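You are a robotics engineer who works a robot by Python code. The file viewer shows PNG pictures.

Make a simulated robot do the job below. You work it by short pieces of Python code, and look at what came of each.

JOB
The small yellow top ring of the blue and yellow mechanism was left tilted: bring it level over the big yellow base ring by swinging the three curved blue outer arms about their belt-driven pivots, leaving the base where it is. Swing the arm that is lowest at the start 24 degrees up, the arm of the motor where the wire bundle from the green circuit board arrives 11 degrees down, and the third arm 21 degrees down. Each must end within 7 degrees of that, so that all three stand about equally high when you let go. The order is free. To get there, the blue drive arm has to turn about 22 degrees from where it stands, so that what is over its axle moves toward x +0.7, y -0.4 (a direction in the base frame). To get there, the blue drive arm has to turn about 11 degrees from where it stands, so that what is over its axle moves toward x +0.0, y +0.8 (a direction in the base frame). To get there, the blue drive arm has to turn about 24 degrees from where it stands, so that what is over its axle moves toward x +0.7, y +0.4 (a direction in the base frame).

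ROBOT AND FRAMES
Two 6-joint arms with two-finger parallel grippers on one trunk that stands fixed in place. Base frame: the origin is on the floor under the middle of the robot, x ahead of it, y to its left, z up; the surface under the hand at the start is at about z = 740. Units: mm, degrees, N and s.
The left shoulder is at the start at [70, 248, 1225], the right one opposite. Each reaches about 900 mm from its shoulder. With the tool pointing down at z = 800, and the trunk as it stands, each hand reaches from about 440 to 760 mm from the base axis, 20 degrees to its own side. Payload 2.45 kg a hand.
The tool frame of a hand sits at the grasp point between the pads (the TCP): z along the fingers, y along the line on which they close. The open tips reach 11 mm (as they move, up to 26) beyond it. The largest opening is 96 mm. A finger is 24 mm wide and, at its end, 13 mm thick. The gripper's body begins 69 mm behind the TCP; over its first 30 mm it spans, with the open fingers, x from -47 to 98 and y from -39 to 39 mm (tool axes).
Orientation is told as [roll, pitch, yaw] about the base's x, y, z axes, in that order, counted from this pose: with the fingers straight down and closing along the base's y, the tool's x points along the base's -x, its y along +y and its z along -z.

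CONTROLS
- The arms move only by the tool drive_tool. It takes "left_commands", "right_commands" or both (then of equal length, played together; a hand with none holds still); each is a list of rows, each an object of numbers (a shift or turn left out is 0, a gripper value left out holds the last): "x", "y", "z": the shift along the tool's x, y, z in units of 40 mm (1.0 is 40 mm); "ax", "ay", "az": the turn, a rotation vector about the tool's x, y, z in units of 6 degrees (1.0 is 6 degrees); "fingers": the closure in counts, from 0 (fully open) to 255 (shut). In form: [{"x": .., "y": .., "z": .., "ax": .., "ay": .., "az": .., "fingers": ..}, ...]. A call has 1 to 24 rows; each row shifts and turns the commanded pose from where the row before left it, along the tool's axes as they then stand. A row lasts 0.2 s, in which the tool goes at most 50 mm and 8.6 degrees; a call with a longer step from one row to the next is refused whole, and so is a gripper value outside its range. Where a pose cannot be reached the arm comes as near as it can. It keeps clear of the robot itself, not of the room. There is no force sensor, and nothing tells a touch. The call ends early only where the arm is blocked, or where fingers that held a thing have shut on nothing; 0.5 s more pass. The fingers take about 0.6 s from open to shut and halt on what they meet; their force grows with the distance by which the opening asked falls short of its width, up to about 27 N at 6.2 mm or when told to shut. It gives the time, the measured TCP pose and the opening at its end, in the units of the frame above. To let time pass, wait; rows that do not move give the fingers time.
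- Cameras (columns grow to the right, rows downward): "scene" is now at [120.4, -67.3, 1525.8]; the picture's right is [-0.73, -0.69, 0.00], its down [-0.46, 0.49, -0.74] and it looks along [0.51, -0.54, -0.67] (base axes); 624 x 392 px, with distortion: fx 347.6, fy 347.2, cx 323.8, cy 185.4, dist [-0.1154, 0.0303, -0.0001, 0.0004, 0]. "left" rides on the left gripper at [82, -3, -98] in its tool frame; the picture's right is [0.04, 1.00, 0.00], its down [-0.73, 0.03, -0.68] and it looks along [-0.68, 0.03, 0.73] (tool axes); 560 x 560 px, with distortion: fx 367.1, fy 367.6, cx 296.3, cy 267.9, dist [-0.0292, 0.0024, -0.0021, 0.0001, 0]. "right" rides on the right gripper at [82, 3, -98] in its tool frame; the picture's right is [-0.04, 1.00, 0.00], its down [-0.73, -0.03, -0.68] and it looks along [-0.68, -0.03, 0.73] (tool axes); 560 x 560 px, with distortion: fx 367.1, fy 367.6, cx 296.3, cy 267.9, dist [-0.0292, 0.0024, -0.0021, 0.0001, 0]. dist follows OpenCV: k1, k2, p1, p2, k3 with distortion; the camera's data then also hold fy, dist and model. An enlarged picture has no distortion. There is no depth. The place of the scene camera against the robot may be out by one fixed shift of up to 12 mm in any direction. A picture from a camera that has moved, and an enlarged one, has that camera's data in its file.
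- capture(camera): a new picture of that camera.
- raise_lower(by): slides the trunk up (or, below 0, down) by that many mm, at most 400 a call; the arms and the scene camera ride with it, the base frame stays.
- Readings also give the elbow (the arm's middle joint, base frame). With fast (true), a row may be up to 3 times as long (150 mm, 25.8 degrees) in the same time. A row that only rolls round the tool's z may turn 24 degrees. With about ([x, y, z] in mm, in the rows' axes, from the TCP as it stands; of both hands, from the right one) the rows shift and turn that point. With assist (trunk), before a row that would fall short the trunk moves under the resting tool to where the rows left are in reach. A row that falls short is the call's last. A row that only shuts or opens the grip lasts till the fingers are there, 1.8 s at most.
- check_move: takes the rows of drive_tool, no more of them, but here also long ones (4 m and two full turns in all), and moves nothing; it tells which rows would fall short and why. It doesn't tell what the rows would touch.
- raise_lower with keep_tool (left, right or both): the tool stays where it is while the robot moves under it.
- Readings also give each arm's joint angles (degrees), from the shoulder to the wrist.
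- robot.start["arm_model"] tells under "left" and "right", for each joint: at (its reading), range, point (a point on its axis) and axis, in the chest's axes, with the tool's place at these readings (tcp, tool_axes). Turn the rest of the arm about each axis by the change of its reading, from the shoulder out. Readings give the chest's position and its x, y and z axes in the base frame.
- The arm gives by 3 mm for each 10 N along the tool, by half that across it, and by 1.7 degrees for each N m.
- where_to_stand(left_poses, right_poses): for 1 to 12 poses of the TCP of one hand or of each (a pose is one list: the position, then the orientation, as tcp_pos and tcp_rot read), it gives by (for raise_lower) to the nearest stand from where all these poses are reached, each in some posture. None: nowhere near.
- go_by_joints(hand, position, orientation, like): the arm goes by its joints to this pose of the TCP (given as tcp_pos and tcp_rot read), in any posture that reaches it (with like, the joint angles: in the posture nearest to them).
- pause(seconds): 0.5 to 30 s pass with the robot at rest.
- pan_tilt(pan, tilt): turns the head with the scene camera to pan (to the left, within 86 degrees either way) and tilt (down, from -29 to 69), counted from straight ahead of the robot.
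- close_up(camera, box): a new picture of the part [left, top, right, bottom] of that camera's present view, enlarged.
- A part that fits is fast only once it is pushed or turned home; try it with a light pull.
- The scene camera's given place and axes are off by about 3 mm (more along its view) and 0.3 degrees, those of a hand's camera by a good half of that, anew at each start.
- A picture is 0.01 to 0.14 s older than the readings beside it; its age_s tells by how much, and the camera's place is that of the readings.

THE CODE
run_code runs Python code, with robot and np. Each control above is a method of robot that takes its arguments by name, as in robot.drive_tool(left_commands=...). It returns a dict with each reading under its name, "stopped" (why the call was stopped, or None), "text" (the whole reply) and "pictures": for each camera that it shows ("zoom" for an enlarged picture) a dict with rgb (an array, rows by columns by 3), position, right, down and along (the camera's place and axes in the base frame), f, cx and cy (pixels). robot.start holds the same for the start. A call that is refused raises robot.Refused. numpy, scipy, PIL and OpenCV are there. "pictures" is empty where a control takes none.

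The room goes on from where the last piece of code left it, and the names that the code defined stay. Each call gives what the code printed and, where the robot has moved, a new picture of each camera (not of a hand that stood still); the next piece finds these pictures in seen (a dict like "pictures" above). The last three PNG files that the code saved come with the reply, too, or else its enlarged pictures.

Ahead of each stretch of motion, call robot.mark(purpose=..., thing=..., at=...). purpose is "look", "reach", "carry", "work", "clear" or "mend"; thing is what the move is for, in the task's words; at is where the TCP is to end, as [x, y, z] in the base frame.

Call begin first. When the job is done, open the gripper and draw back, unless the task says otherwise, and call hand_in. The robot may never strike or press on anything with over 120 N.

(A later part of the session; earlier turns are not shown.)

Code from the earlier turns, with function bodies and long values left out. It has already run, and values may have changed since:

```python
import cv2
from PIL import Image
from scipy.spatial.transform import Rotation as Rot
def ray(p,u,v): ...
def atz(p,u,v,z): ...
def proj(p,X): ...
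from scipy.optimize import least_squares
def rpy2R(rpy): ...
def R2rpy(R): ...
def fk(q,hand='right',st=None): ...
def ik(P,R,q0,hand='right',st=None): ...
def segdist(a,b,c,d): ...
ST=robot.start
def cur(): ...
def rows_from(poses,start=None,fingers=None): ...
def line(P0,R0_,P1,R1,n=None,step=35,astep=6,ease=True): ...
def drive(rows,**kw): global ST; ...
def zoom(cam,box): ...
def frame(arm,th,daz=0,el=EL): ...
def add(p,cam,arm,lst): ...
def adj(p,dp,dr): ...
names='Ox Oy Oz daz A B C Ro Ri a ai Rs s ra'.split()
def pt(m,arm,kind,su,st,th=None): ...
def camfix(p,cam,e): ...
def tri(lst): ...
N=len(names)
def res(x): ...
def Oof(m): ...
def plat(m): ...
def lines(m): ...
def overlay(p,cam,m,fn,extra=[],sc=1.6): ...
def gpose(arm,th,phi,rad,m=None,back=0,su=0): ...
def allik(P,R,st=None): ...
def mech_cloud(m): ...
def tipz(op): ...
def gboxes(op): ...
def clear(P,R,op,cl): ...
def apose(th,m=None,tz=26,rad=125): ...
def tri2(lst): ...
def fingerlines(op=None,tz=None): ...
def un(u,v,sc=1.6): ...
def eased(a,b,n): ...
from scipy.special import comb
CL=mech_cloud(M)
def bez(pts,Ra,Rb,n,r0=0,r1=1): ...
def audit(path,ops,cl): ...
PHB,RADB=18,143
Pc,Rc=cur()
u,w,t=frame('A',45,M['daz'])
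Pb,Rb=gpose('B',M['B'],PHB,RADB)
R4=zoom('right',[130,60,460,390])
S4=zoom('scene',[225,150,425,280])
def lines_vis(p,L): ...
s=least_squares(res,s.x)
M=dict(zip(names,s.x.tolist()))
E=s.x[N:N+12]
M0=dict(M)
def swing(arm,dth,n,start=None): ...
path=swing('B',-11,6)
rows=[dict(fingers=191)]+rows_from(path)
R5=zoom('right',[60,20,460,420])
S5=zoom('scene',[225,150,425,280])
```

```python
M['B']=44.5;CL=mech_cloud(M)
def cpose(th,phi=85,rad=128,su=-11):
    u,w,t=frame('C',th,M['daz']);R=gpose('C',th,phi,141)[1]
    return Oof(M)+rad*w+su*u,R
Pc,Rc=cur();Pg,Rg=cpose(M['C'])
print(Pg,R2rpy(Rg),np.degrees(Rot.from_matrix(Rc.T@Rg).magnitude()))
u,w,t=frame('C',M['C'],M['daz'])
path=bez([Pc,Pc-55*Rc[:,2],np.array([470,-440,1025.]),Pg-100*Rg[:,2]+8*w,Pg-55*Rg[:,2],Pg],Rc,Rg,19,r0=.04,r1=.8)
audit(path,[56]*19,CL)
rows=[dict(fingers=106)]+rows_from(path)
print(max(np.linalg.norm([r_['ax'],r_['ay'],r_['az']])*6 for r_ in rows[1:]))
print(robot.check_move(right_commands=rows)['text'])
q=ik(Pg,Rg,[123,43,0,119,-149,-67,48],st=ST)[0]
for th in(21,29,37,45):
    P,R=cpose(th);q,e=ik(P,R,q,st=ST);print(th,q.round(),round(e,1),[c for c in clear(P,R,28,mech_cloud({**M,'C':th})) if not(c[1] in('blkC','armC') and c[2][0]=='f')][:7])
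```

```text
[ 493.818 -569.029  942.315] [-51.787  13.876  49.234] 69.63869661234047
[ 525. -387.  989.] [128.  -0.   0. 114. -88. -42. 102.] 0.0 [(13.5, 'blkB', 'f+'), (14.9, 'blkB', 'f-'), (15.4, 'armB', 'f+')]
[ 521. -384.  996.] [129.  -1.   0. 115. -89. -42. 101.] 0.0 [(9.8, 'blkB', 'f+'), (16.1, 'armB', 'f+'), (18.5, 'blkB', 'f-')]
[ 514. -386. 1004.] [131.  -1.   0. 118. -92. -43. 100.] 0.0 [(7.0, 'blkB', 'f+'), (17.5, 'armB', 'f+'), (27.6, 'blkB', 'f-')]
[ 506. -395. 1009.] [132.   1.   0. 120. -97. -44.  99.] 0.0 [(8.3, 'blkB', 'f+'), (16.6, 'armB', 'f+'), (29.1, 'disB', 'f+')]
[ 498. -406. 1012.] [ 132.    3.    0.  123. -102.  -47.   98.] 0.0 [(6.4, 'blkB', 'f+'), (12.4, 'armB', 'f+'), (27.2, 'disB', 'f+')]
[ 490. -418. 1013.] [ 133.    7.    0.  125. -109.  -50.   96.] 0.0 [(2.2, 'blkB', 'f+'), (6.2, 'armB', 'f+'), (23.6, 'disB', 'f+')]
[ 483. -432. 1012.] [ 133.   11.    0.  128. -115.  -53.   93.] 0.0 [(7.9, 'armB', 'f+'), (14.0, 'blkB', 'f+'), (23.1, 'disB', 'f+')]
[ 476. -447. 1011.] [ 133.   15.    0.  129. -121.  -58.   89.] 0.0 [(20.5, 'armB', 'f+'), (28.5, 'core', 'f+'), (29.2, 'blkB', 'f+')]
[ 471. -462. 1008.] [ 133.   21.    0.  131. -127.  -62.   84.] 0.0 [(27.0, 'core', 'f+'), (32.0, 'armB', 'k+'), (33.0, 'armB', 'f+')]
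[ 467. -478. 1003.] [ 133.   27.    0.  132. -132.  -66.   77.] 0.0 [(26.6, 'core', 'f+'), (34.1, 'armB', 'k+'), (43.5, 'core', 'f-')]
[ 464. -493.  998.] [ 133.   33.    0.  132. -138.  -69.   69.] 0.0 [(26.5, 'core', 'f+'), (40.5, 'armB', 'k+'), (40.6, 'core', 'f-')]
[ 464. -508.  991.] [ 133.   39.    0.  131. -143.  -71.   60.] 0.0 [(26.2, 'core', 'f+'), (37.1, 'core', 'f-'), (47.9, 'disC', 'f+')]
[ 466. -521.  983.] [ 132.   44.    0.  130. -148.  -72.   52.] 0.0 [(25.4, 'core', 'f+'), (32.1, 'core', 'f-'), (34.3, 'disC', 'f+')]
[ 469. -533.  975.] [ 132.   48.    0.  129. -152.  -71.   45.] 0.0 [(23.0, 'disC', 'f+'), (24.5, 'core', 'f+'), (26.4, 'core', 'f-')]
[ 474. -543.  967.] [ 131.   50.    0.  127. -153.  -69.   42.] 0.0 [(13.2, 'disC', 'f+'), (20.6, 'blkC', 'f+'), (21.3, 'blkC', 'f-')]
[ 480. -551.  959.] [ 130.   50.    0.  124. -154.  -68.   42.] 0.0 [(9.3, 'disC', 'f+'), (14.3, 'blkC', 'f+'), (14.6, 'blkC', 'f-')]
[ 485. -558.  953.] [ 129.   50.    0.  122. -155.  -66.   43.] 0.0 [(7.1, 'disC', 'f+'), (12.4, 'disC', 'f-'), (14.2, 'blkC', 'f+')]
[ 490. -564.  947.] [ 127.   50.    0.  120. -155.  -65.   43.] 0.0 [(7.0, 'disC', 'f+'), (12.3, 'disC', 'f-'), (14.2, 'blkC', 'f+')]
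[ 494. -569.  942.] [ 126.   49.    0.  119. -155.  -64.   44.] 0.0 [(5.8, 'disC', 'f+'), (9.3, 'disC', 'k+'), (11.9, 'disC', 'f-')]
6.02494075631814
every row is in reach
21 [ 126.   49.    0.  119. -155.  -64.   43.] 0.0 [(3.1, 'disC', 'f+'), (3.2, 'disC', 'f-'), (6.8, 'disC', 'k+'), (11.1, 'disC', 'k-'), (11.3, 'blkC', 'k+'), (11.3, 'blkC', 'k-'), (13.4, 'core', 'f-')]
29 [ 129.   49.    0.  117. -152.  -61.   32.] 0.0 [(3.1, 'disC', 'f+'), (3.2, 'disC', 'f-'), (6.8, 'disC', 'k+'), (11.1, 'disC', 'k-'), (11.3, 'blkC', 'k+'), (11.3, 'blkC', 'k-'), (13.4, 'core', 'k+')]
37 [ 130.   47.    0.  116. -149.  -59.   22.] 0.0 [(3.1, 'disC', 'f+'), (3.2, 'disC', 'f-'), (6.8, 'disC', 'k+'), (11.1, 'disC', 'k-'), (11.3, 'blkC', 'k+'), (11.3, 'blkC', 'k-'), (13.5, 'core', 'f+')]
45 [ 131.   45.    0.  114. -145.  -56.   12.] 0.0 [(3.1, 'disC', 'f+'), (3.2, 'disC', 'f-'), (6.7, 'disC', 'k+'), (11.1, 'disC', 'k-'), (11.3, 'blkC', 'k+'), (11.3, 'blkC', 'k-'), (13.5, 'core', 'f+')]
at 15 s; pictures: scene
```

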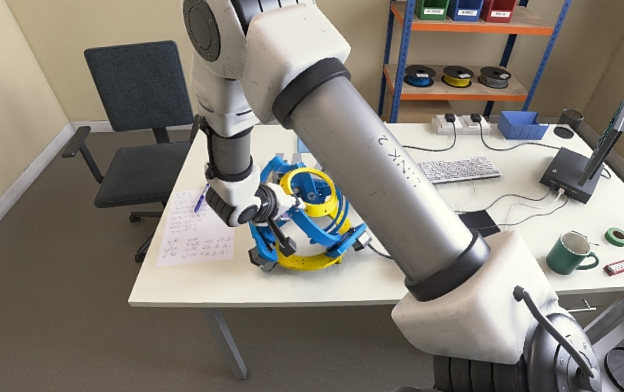

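```python
path=bez([Pc,Pc-80*Rc[:,2],np.array([478,-415,1050.]),Pg-95*Rg[:,2]+20*w,Pg-50*Rg[:,2]+18*w,Pg],Rc,Rg,18,r0=.08,r1=.82)
audit(path,[56]*19,CL)
rows=rows_from(path)
print(max(np.linalg.norm([r_['ax'],r_['ay'],r_['az']])*6 for r_ in rows))
print(robot.check_move(right_commands=rows)['text'])
```

```text
[ 525. -385.  990.] [128.  -0.   0. 114. -88. -42. 102.] 0.0 [(13.8, 'blkB', 'f+'), (14.6, 'blkB', 'f-'), (16.3, 'armB', 'f+')]
[ 522. -379.  999.] [130.  -2.   0. 115. -86. -41. 101.] 0.0 [(12.4, 'blkB', 'f+'), (17.5, 'blkB', 'f-'), (21.8, 'armB', 'f+')]
[ 516. -376. 1011.] [132.  -3.   0. 117. -87. -41.  99.] 0.0 [(17.3, 'blkB', 'f+'), (28.3, 'blkB', 'f-'), (29.2, 'armB', 'f+')]
[ 507. -382. 1021.] [134.  -2.   0. 120. -91. -42.  97.] 0.0 [(23.2, 'blkB', 'f+'), (33.7, 'armB', 'f+'), (42.1, 'blkB', 'f-')]
[ 497. -394. 1026.] [135.   1.   0. 123. -98. -45.  97.] 0.0 [(22.1, 'blkB', 'f+'), (30.2, 'armB', 'f+'), (43.1, 'disB', 'f+')]
[ 488. -410. 1027.] [ 135.    5.    0.  126. -105.  -48.   95.] 0.0 [(16.9, 'blkB', 'f+'), (21.9, 'armB', 'f+'), (38.4, 'disB', 'f+')]
[ 480. -427. 1026.] [ 135.    9.    0.  128. -112.  -52.   92.] 0.0 [(16.5, 'blkB', 'f+'), (17.5, 'armB', 'f+'), (33.8, 'disB', 'f+')]
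[ 474. -445. 1022.] [ 135.   15.    0.  130. -120.  -57.   88.] 0.0 [(27.4, 'armB', 'f+'), (32.4, 'blkB', 'f+'), (37.6, 'core', 'f+')]
[ 468. -463. 1017.] [ 135.   22.    0.  132. -126.  -62.   82.] 0.0 [(34.5, 'core', 'f+'), (39.5, 'armB', 'k+'), (40.8, 'armB', 'f+')]
[ 463. -482. 1011.] [ 134.   29.    0.  133. -133.  -67.   74.] 0.0 [(32.9, 'core', 'f+'), (42.2, 'armB', 'k+'), (51.3, 'core', 'f-')]
[ 461. -499. 1003.] [ 134.   36.    0.  133. -139.  -70.   65.] 0.0 [(32.5, 'core', 'f+'), (47.9, 'core', 'f-'), (49.7, 'armB', 'k+')]
[ 460. -516.  994.] [ 134.   43.    0.  132. -145.  -72.   55.] 0.0 [(33.2, 'core', 'f+'), (43.1, 'core', 'f-'), (47.2, 'disC', 'f+')]
[ 462. -531.  985.] [ 134.   49.    0.  130. -150.  -72.   46.] 0.0 [(32.5, 'core', 'f+'), (34.0, 'disC', 'f+'), (37.9, 'core', 'f-')]
[ 466. -544.  974.] [ 134.   53.    0.  128. -154.  -71.   39.] 0.0 [(24.1, 'disC', 'f+'), (26.4, 'blkC', 'f+'), (28.1, 'blkC', 'f-')]
[ 473. -554.  965.] [ 132.   53.    0.  126. -155.  -69.   39.] 0.0 [(15.7, 'blkC', 'f+'), (16.8, 'blkC', 'f-'), (17.1, 'disC', 'f+')]
[ 480. -561.  956.] [ 130.   52.    0.  123. -155.  -67.   41.] 0.0 [(12.7, 'disC', 'f+'), (14.1, 'blkC', 'f+'), (14.3, 'blkC', 'f-')]
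[ 488. -566.  948.] [ 128.   51.    0.  121. -155.  -65.   42.] 0.0 [(9.7, 'disC', 'f+'), (13.8, 'disC', 'f-'), (14.2, 'blkC', 'f+')]
[ 494. -569.  942.] [ 126.   49.    0.  119. -155.  -64.   44.] 0.0 [(5.8, 'disC', 'f+'), (9.3, 'disC', 'k+'), (11.9, 'disC', 'f-')]
6.519026765512168
every row is in reach
at 15 s; pictures: scene
```

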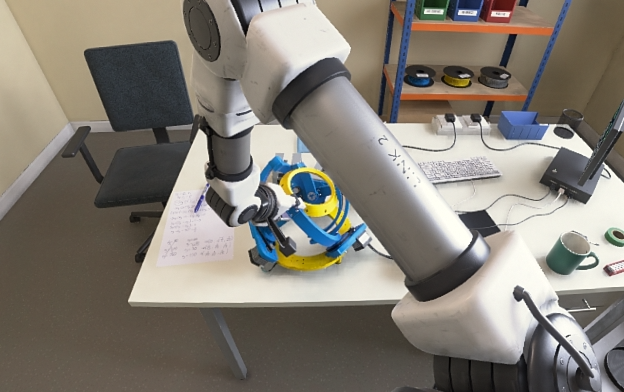

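```python
robot.mark(purpose='clear',thing='blue outer arm of the motor with the wire bundle',at=Pc.tolist())
drive([dict(fingers=106)])
robot.mark(purpose='reach',thing='lowest curved blue outer arm',at=Pg.tolist())
drive(rows_from(path));print(Pg,R2rpy(Rg))
def overlay(p,cam,m,fn,extra=[],sc=1.6):
    im=cv2.resize(p['rgb'],None,fx=sc,fy=sc,interpolation=cv2.INTER_CUBIC);q=camfix(p,cam,E)
    for P,c in lines_vis(p,[l for l in lines(m) if l[1]==(255,0,0)]+extra):
        cv2.polylines(im,[np.round(((proj(q,P)+.5)*sc-.5)*16).astype(np.int32)],False,c,1,cv2.LINE_AA,4)
    Image.fromarray(im).save(fn)
R6=zoom('right',[130,60,460,390]);S6=zoom('scene',[225,150,425,280])
overlay(R6,'r',M,'o1.png',fingerlines());overlay(S6,'s',M,'o2.png',fingerlines())
```

```text
stopped None [527.9, -391.1, 983.7] [-38.6, -21.9, -11.2] 56.3 [127.7, 1.0, 0.0, 114.3, -90.5, -42.3, 103.4] [4.8, -0.8, 1224.5]
stopped None [492.9, -569.6, 939.8] [-51.6, 13.9, 49.6] 56.3 [126.9, 50.6, 0.0, 119.6, -156.4, -64.6, 42.7] [4.0, -1.9, 1226.0]
[ 493.818 -569.029  942.315] [-51.787  13.876  49.234]
at 20 s; pictures: scene, right, o1.png, o2.png
```

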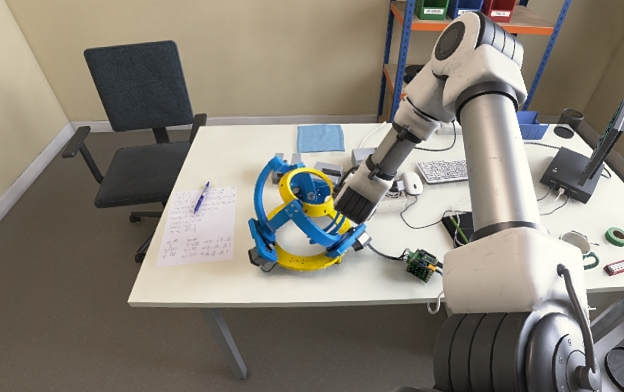

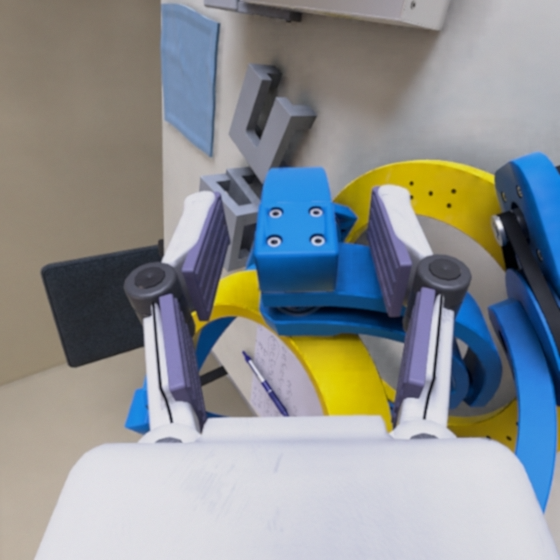

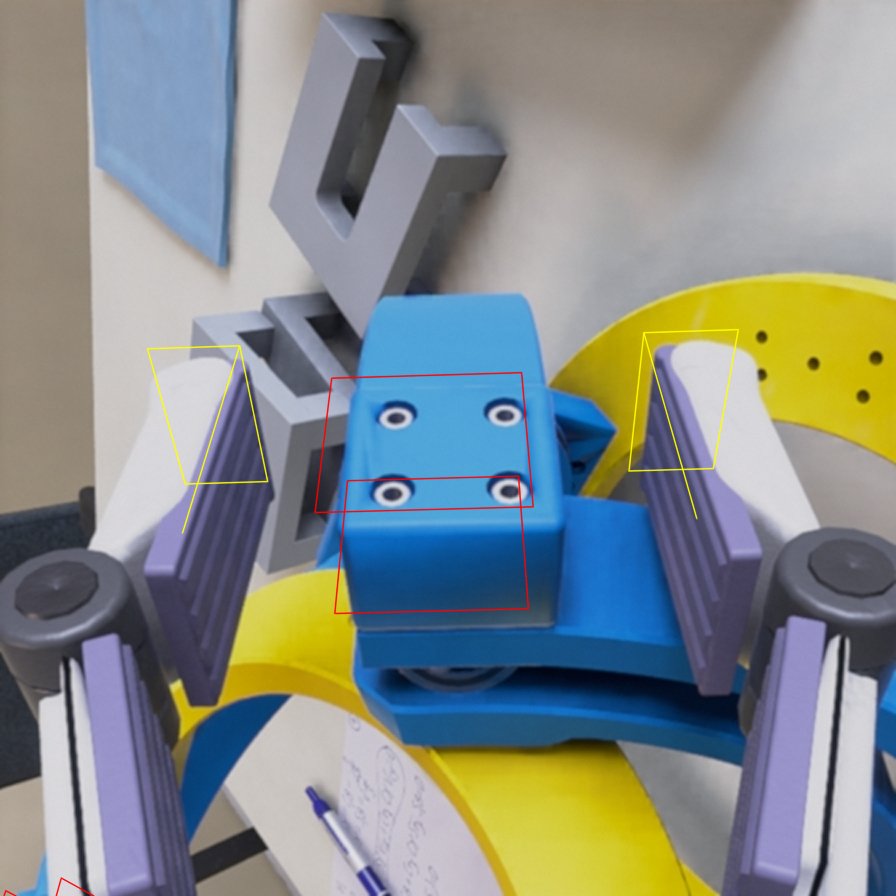

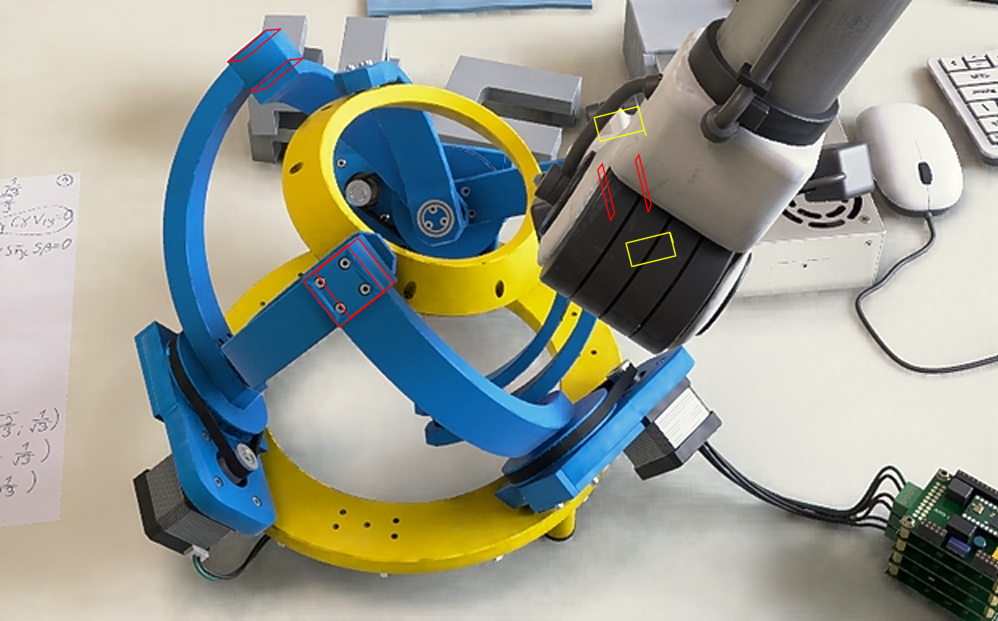

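```python
ob=[(un(396,417),'s',1,1),(un(505,415),'s',1,-1),(un(510,491),'s',-1,-1),(un(392,493),'s',-1,1),(un(357,628),'i',-1,1),(un(555,625),'i',-1,-1),(un(343,527),'o',-1,1),(un(563,524),'o',-1,-1)]
pf=camfix(R6,'r',E)
sf=least_squares(lambda d:np.concatenate([proj(pf,pt(M,'C',k,a,b)+d)[0]-uv for uv,k,a,b in ob]),np.zeros(3))
P,R=cur();print(sf.x,sf.fun.round(1),[round(float(sf.x@a),1) for a in frame('C',M['C'],M['daz'])])
for k in 'oi':
    for a,b in((1,1),(1,-1),(-1,-1),(-1,1)): print(k,a,b,R.T@(pt(M,'C',k,a,b)+sf.x-P))
```

```text
[-3.001  3.011 -1.242] [ 0.3  0.3  0.1 -0.4  0.1 -0.7  0.5  0.   0.9  0.7 -0.4 -0.4 -1.   1.1 -0.3 -0.6] [-2.7, -0.4, -3.5]
o 1 1 [  5.479 -12.464  20.1  ]
o 1 -1 [ 5.365 14.834 20.148]
o -1 -1 [ 2.86  14.871 -7.036]
o -1 1 [  2.974 -12.427  -7.083]
i 1 1 [-14.535 -12.489  21.882]
i 1 -1 [-14.648  14.686  21.929]
i -1 -1 [-17.141  14.722  -5.131]
i -1 1 [-17.028 -12.452  -5.178]
at 20 s; pictures: none, as the robot has not moved
```

```python
dC=sf.x.copy();P,R=cur()
path=[(p+dC,r_) for p,r_ in swing('C',24.2,11,start=(P-dC,R))]
rows=[dict(fingers=191)]+rows_from(path)
print(robot.check_move(right_commands=rows)['text'])
robot.mark(purpose='work',thing='lowest curved blue outer arm: swing 24 degrees up',at=path[-1][0].tolist())
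drive(rows);print(path[-1][0],R2rpy(path[-1][1]))
M['C']=45
R7=zoom('right',[60,20,460,420]);S7=zoom('scene',[225,150,425,280])
overlay(R7,'r',M,'o1.png',fingerlines());overlay(S7,'s',M,'o2.png',fingerlines())
```

```text
every row is in reach
stopped None [532.7, -577.5, 977.6] [-42.1, 31.8, 67.4] 28.6 [132.1, 46.1, 0.0, 114.2, -144.9, -56.6, 10.7] [4.2, -2.4, 1225.9]
[ 531.996 -575.35   976.511] [-42.338  31.69   67.35 ]
at 23 s; pictures: scene, right, o1.png, o2.png
```

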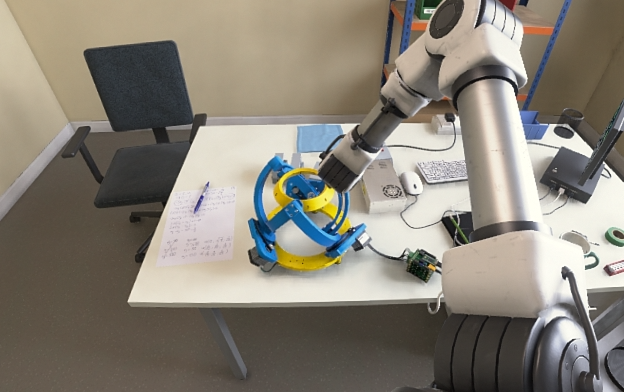

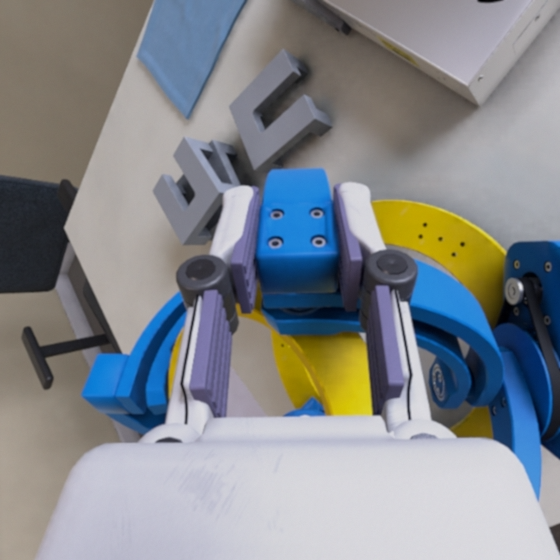

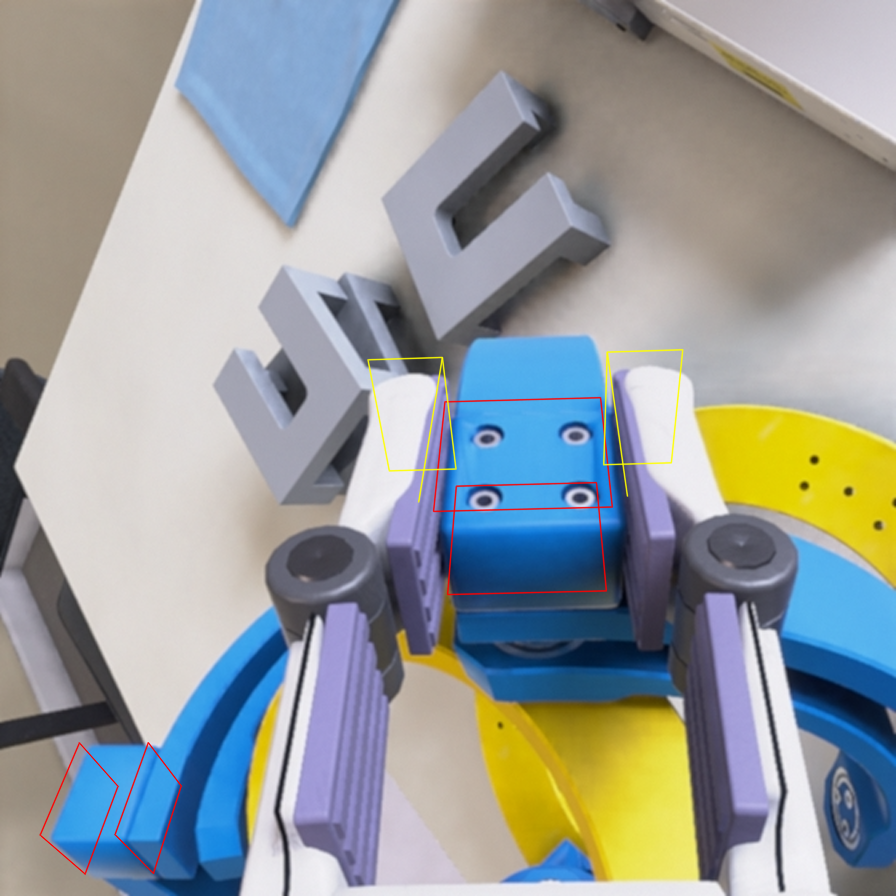

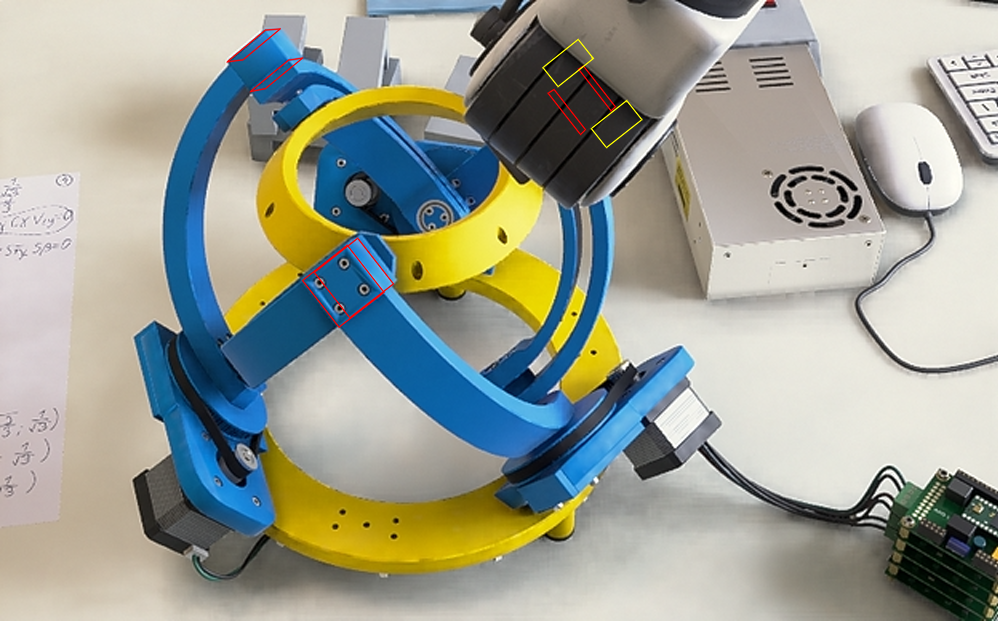

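```python
Pc,Rc=cur();u,w,t=frame('C',45,M['daz']);CL=mech_cloud(M)
Pe=np.array([485.,-570,1095]);Re=rpy2R([-38,28,62])
path=bez([Pc,Pc-35*u+35*w,Pe],Rc,Rc,7)
audit(path,[56]*2+[96]*5,CL)
rows=rows_from(path,fingers=[None,None]+[0]*5)
print(robot.check_move(right_commands=rows)['text'])
```

```text
[ 526. -578.  988.] [ 134.   47.    0.  115. -144.  -57.    9.] 0.0 [(13.9, 'blkC', 'f-'), (14.3, 'blkC', 'f+'), (15.5, 'disC', 'f+')]
[ 517. -577. 1004.] [ 138.   50.    0.  117. -143.  -59.    5.] 0.0 [(13.1, 'blkC', 'f+'), (16.3, 'blkC', 'f-'), (26.8, 'disC', 'f+')]
[ 508. -577. 1024.] [ 143.   53.    0.  120. -141.  -62.   -0.] 0.0 [(41.4, 'blkC', 'f+'), (49.3, 'disC', 'f+'), (49.6, 'blkC', 'f-')]
[ 500. -575. 1045.] [ 148.   56.    0.  122. -139.  -65.   -6.] 0.0 [(56.9, 'blkC', 'f+'), (67.5, 'disC', 'f+'), (68.7, 'blkC', 'f-')]
[ 493. -573. 1065.] [ 154.   59.    0.  124. -137.  -67.  -10.] 0.0 [(74.6, 'blkC', 'f+'), (86.2, 'disC', 'f+'), (88.8, 'blkC', 'f-')]
[ 488. -571. 1083.] [ 158.   60.    0.  125. -135.  -69.  -14.] 0.0 [(90.5, 'blkC', 'f+'), (102.5, 'disC', 'f+'), (106.3, 'core', 'f+')]
[ 485. -570. 1095.] [ 161.   61.    0.  126. -134.  -71.  -17.] 0.0 [(101.9, 'blkC', 'f+'), (114.0, 'disC', 'f+'), (116.2, 'core', 'f+')]
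every row is in reach
at 23 s; pictures: scene
```

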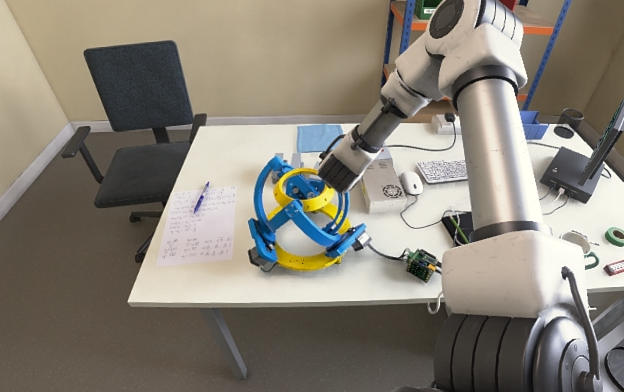

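```python
robot.mark(purpose='clear',thing='blue and yellow mechanism',at=Pe.tolist())
drive([dict(fingers=106)]+rows)
S8=zoom('scene',[225,140,425,270]);overlay(S8,'s',M,'o1.png')
S9=zoom('scene',[258,148,366,226]);Image.fromarray(cv2.resize(S9['rgb'],None,fx=2,fy=2,interpolation=cv2.INTER_CUBIC)).save('o2.png')
```

```text
stopped None [485.8, -567.0, 1094.3] [-42.3, 31.6, 67.4] 95.9 [162.1, 62.6, 0.0, 127.0, -133.9, -71.9, -17.2] [4.0, -1.9, 1225.5]
at 25 s; pictures: scene, right, o1.png, o2.png
```

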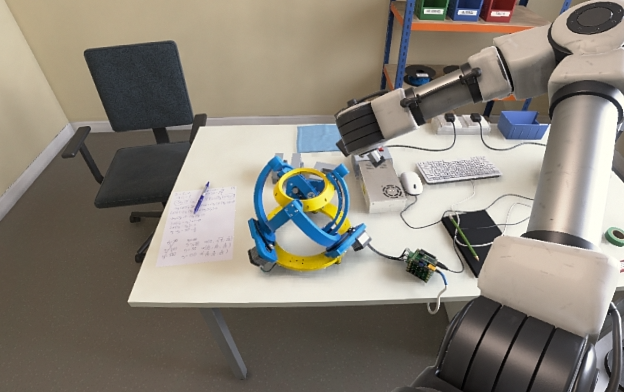

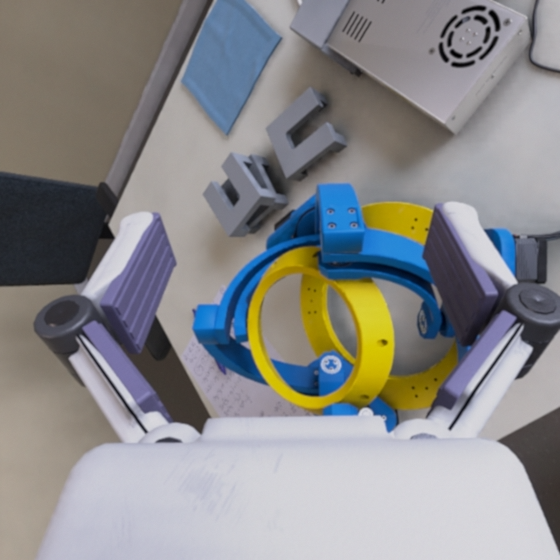

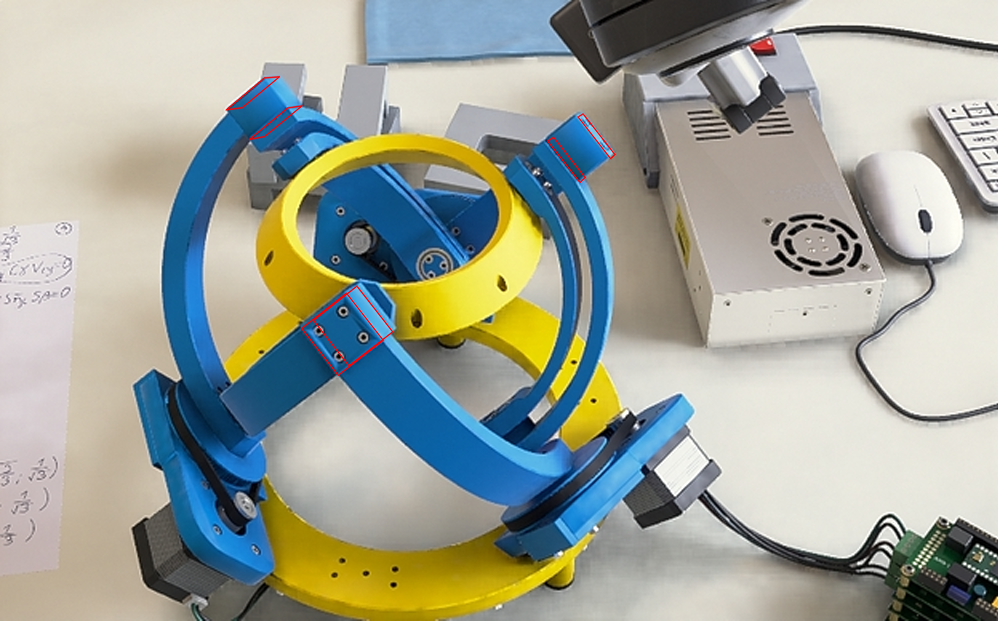

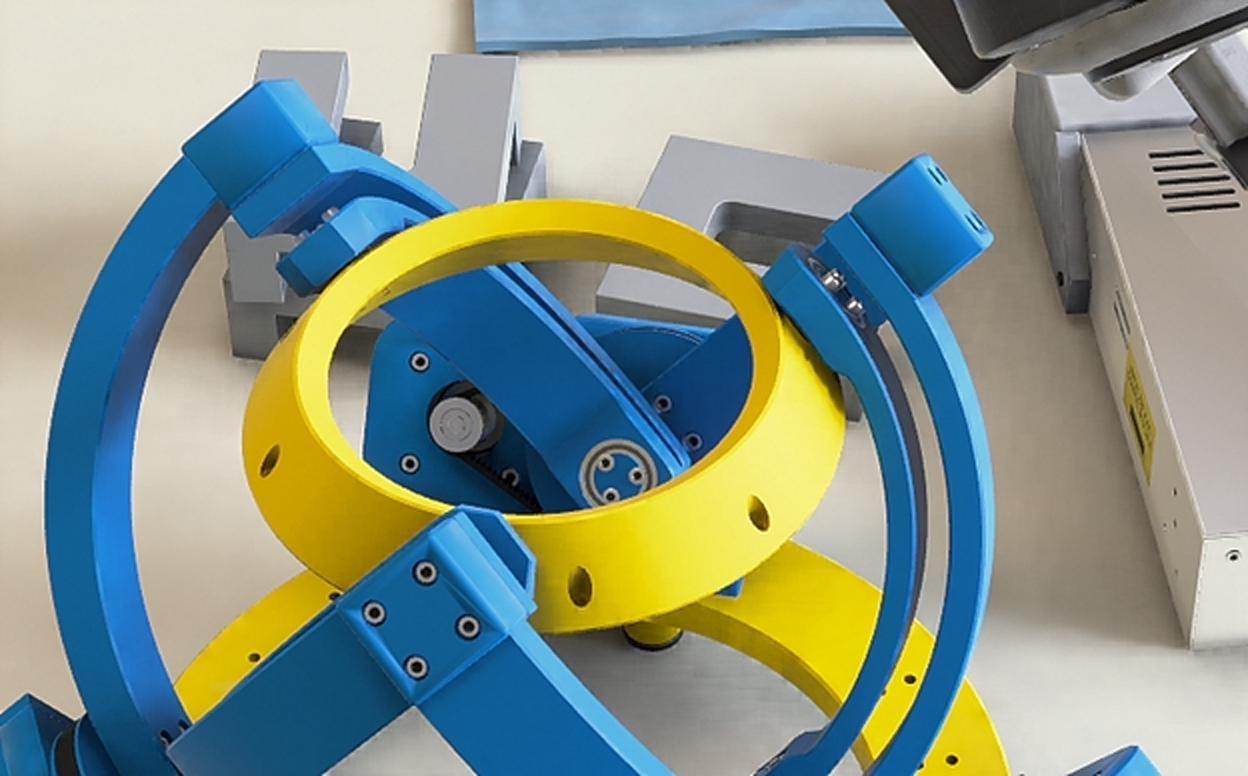

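```python
pf=camfix(S9,'s',E)
fin={'A':[((298,80),'o',-1,-1),((339,140),'i',-1,-1),((181,149),'o',1,1),((228,208),'i',1,1)],
'B':[((468,626),'s',1,1),((416,666),'s',1,-1),((374,612),'s',-1,-1),((426,572),'s',-1,1)],
'C':[((850,210),'i',-1,1),((920,297),'i',-1,-1),((927,153),'o',1,1),((994,238),'o',1,-1)]}
for a,ob in fin.items():
    f=least_squares(lambda x:np.concatenate([proj(pf,pt(M,a,k,i,j,x[0]))[0]-un(*uv,2) for uv,k,i,j in ob]),[45.])
    print(a,round(f.x[0],1),'change',round(f.x[0]-M0[a],1),'res',np.abs(f.fun).max().round(1))
rim=[(330,380),(345,325),(400,277),(470,243),(550,231),(640,236),(720,264),(770,315),(780,360),(760,420),(700,472),(620,503),(530,514),(430,498),(362,456)]
def rr_(x):
    n=np.array([x[0],x[1],1]);n/=np.linalg.norm(n);c=Oof(M)+x[2]*n;out=[]
    for uv in rim:
        o,d=ray(pf,*un(*uv,2));X=o+d*((c-o)@n)/(d@n);out.append(np.linalg.norm(X-c)-x[3])
    return out
f=least_squares(rr_,[0,0,60,50]);print('ring tilt',np.degrees(np.hypot(*f.x[:2])).round(1),f.x)
XT=s.x[N+12:].reshape(-1,3);p8=camfix(S8,'s',E)
for X,uv in zip(XT[:2],[(256,550),(217,530)]): print('base shift',atz(p8,*un(*uv),X[2])-X)
```

```text
A 43.1 change -23.8 res 1.8
B 44.4 change -11.5 res 0.8
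C 45.5 change 24.6 res 0.6
ring tilt 3.8 [ 0.027 -0.06  51.268 55.637]
base shift [-0.124 -0.181  0.   ]
base shift [ 0.407 -0.113  0.   ]
at 25 s; pictures: none, as the robot has not moved
```

Request:
hand_in()

```text
Handed in.
```

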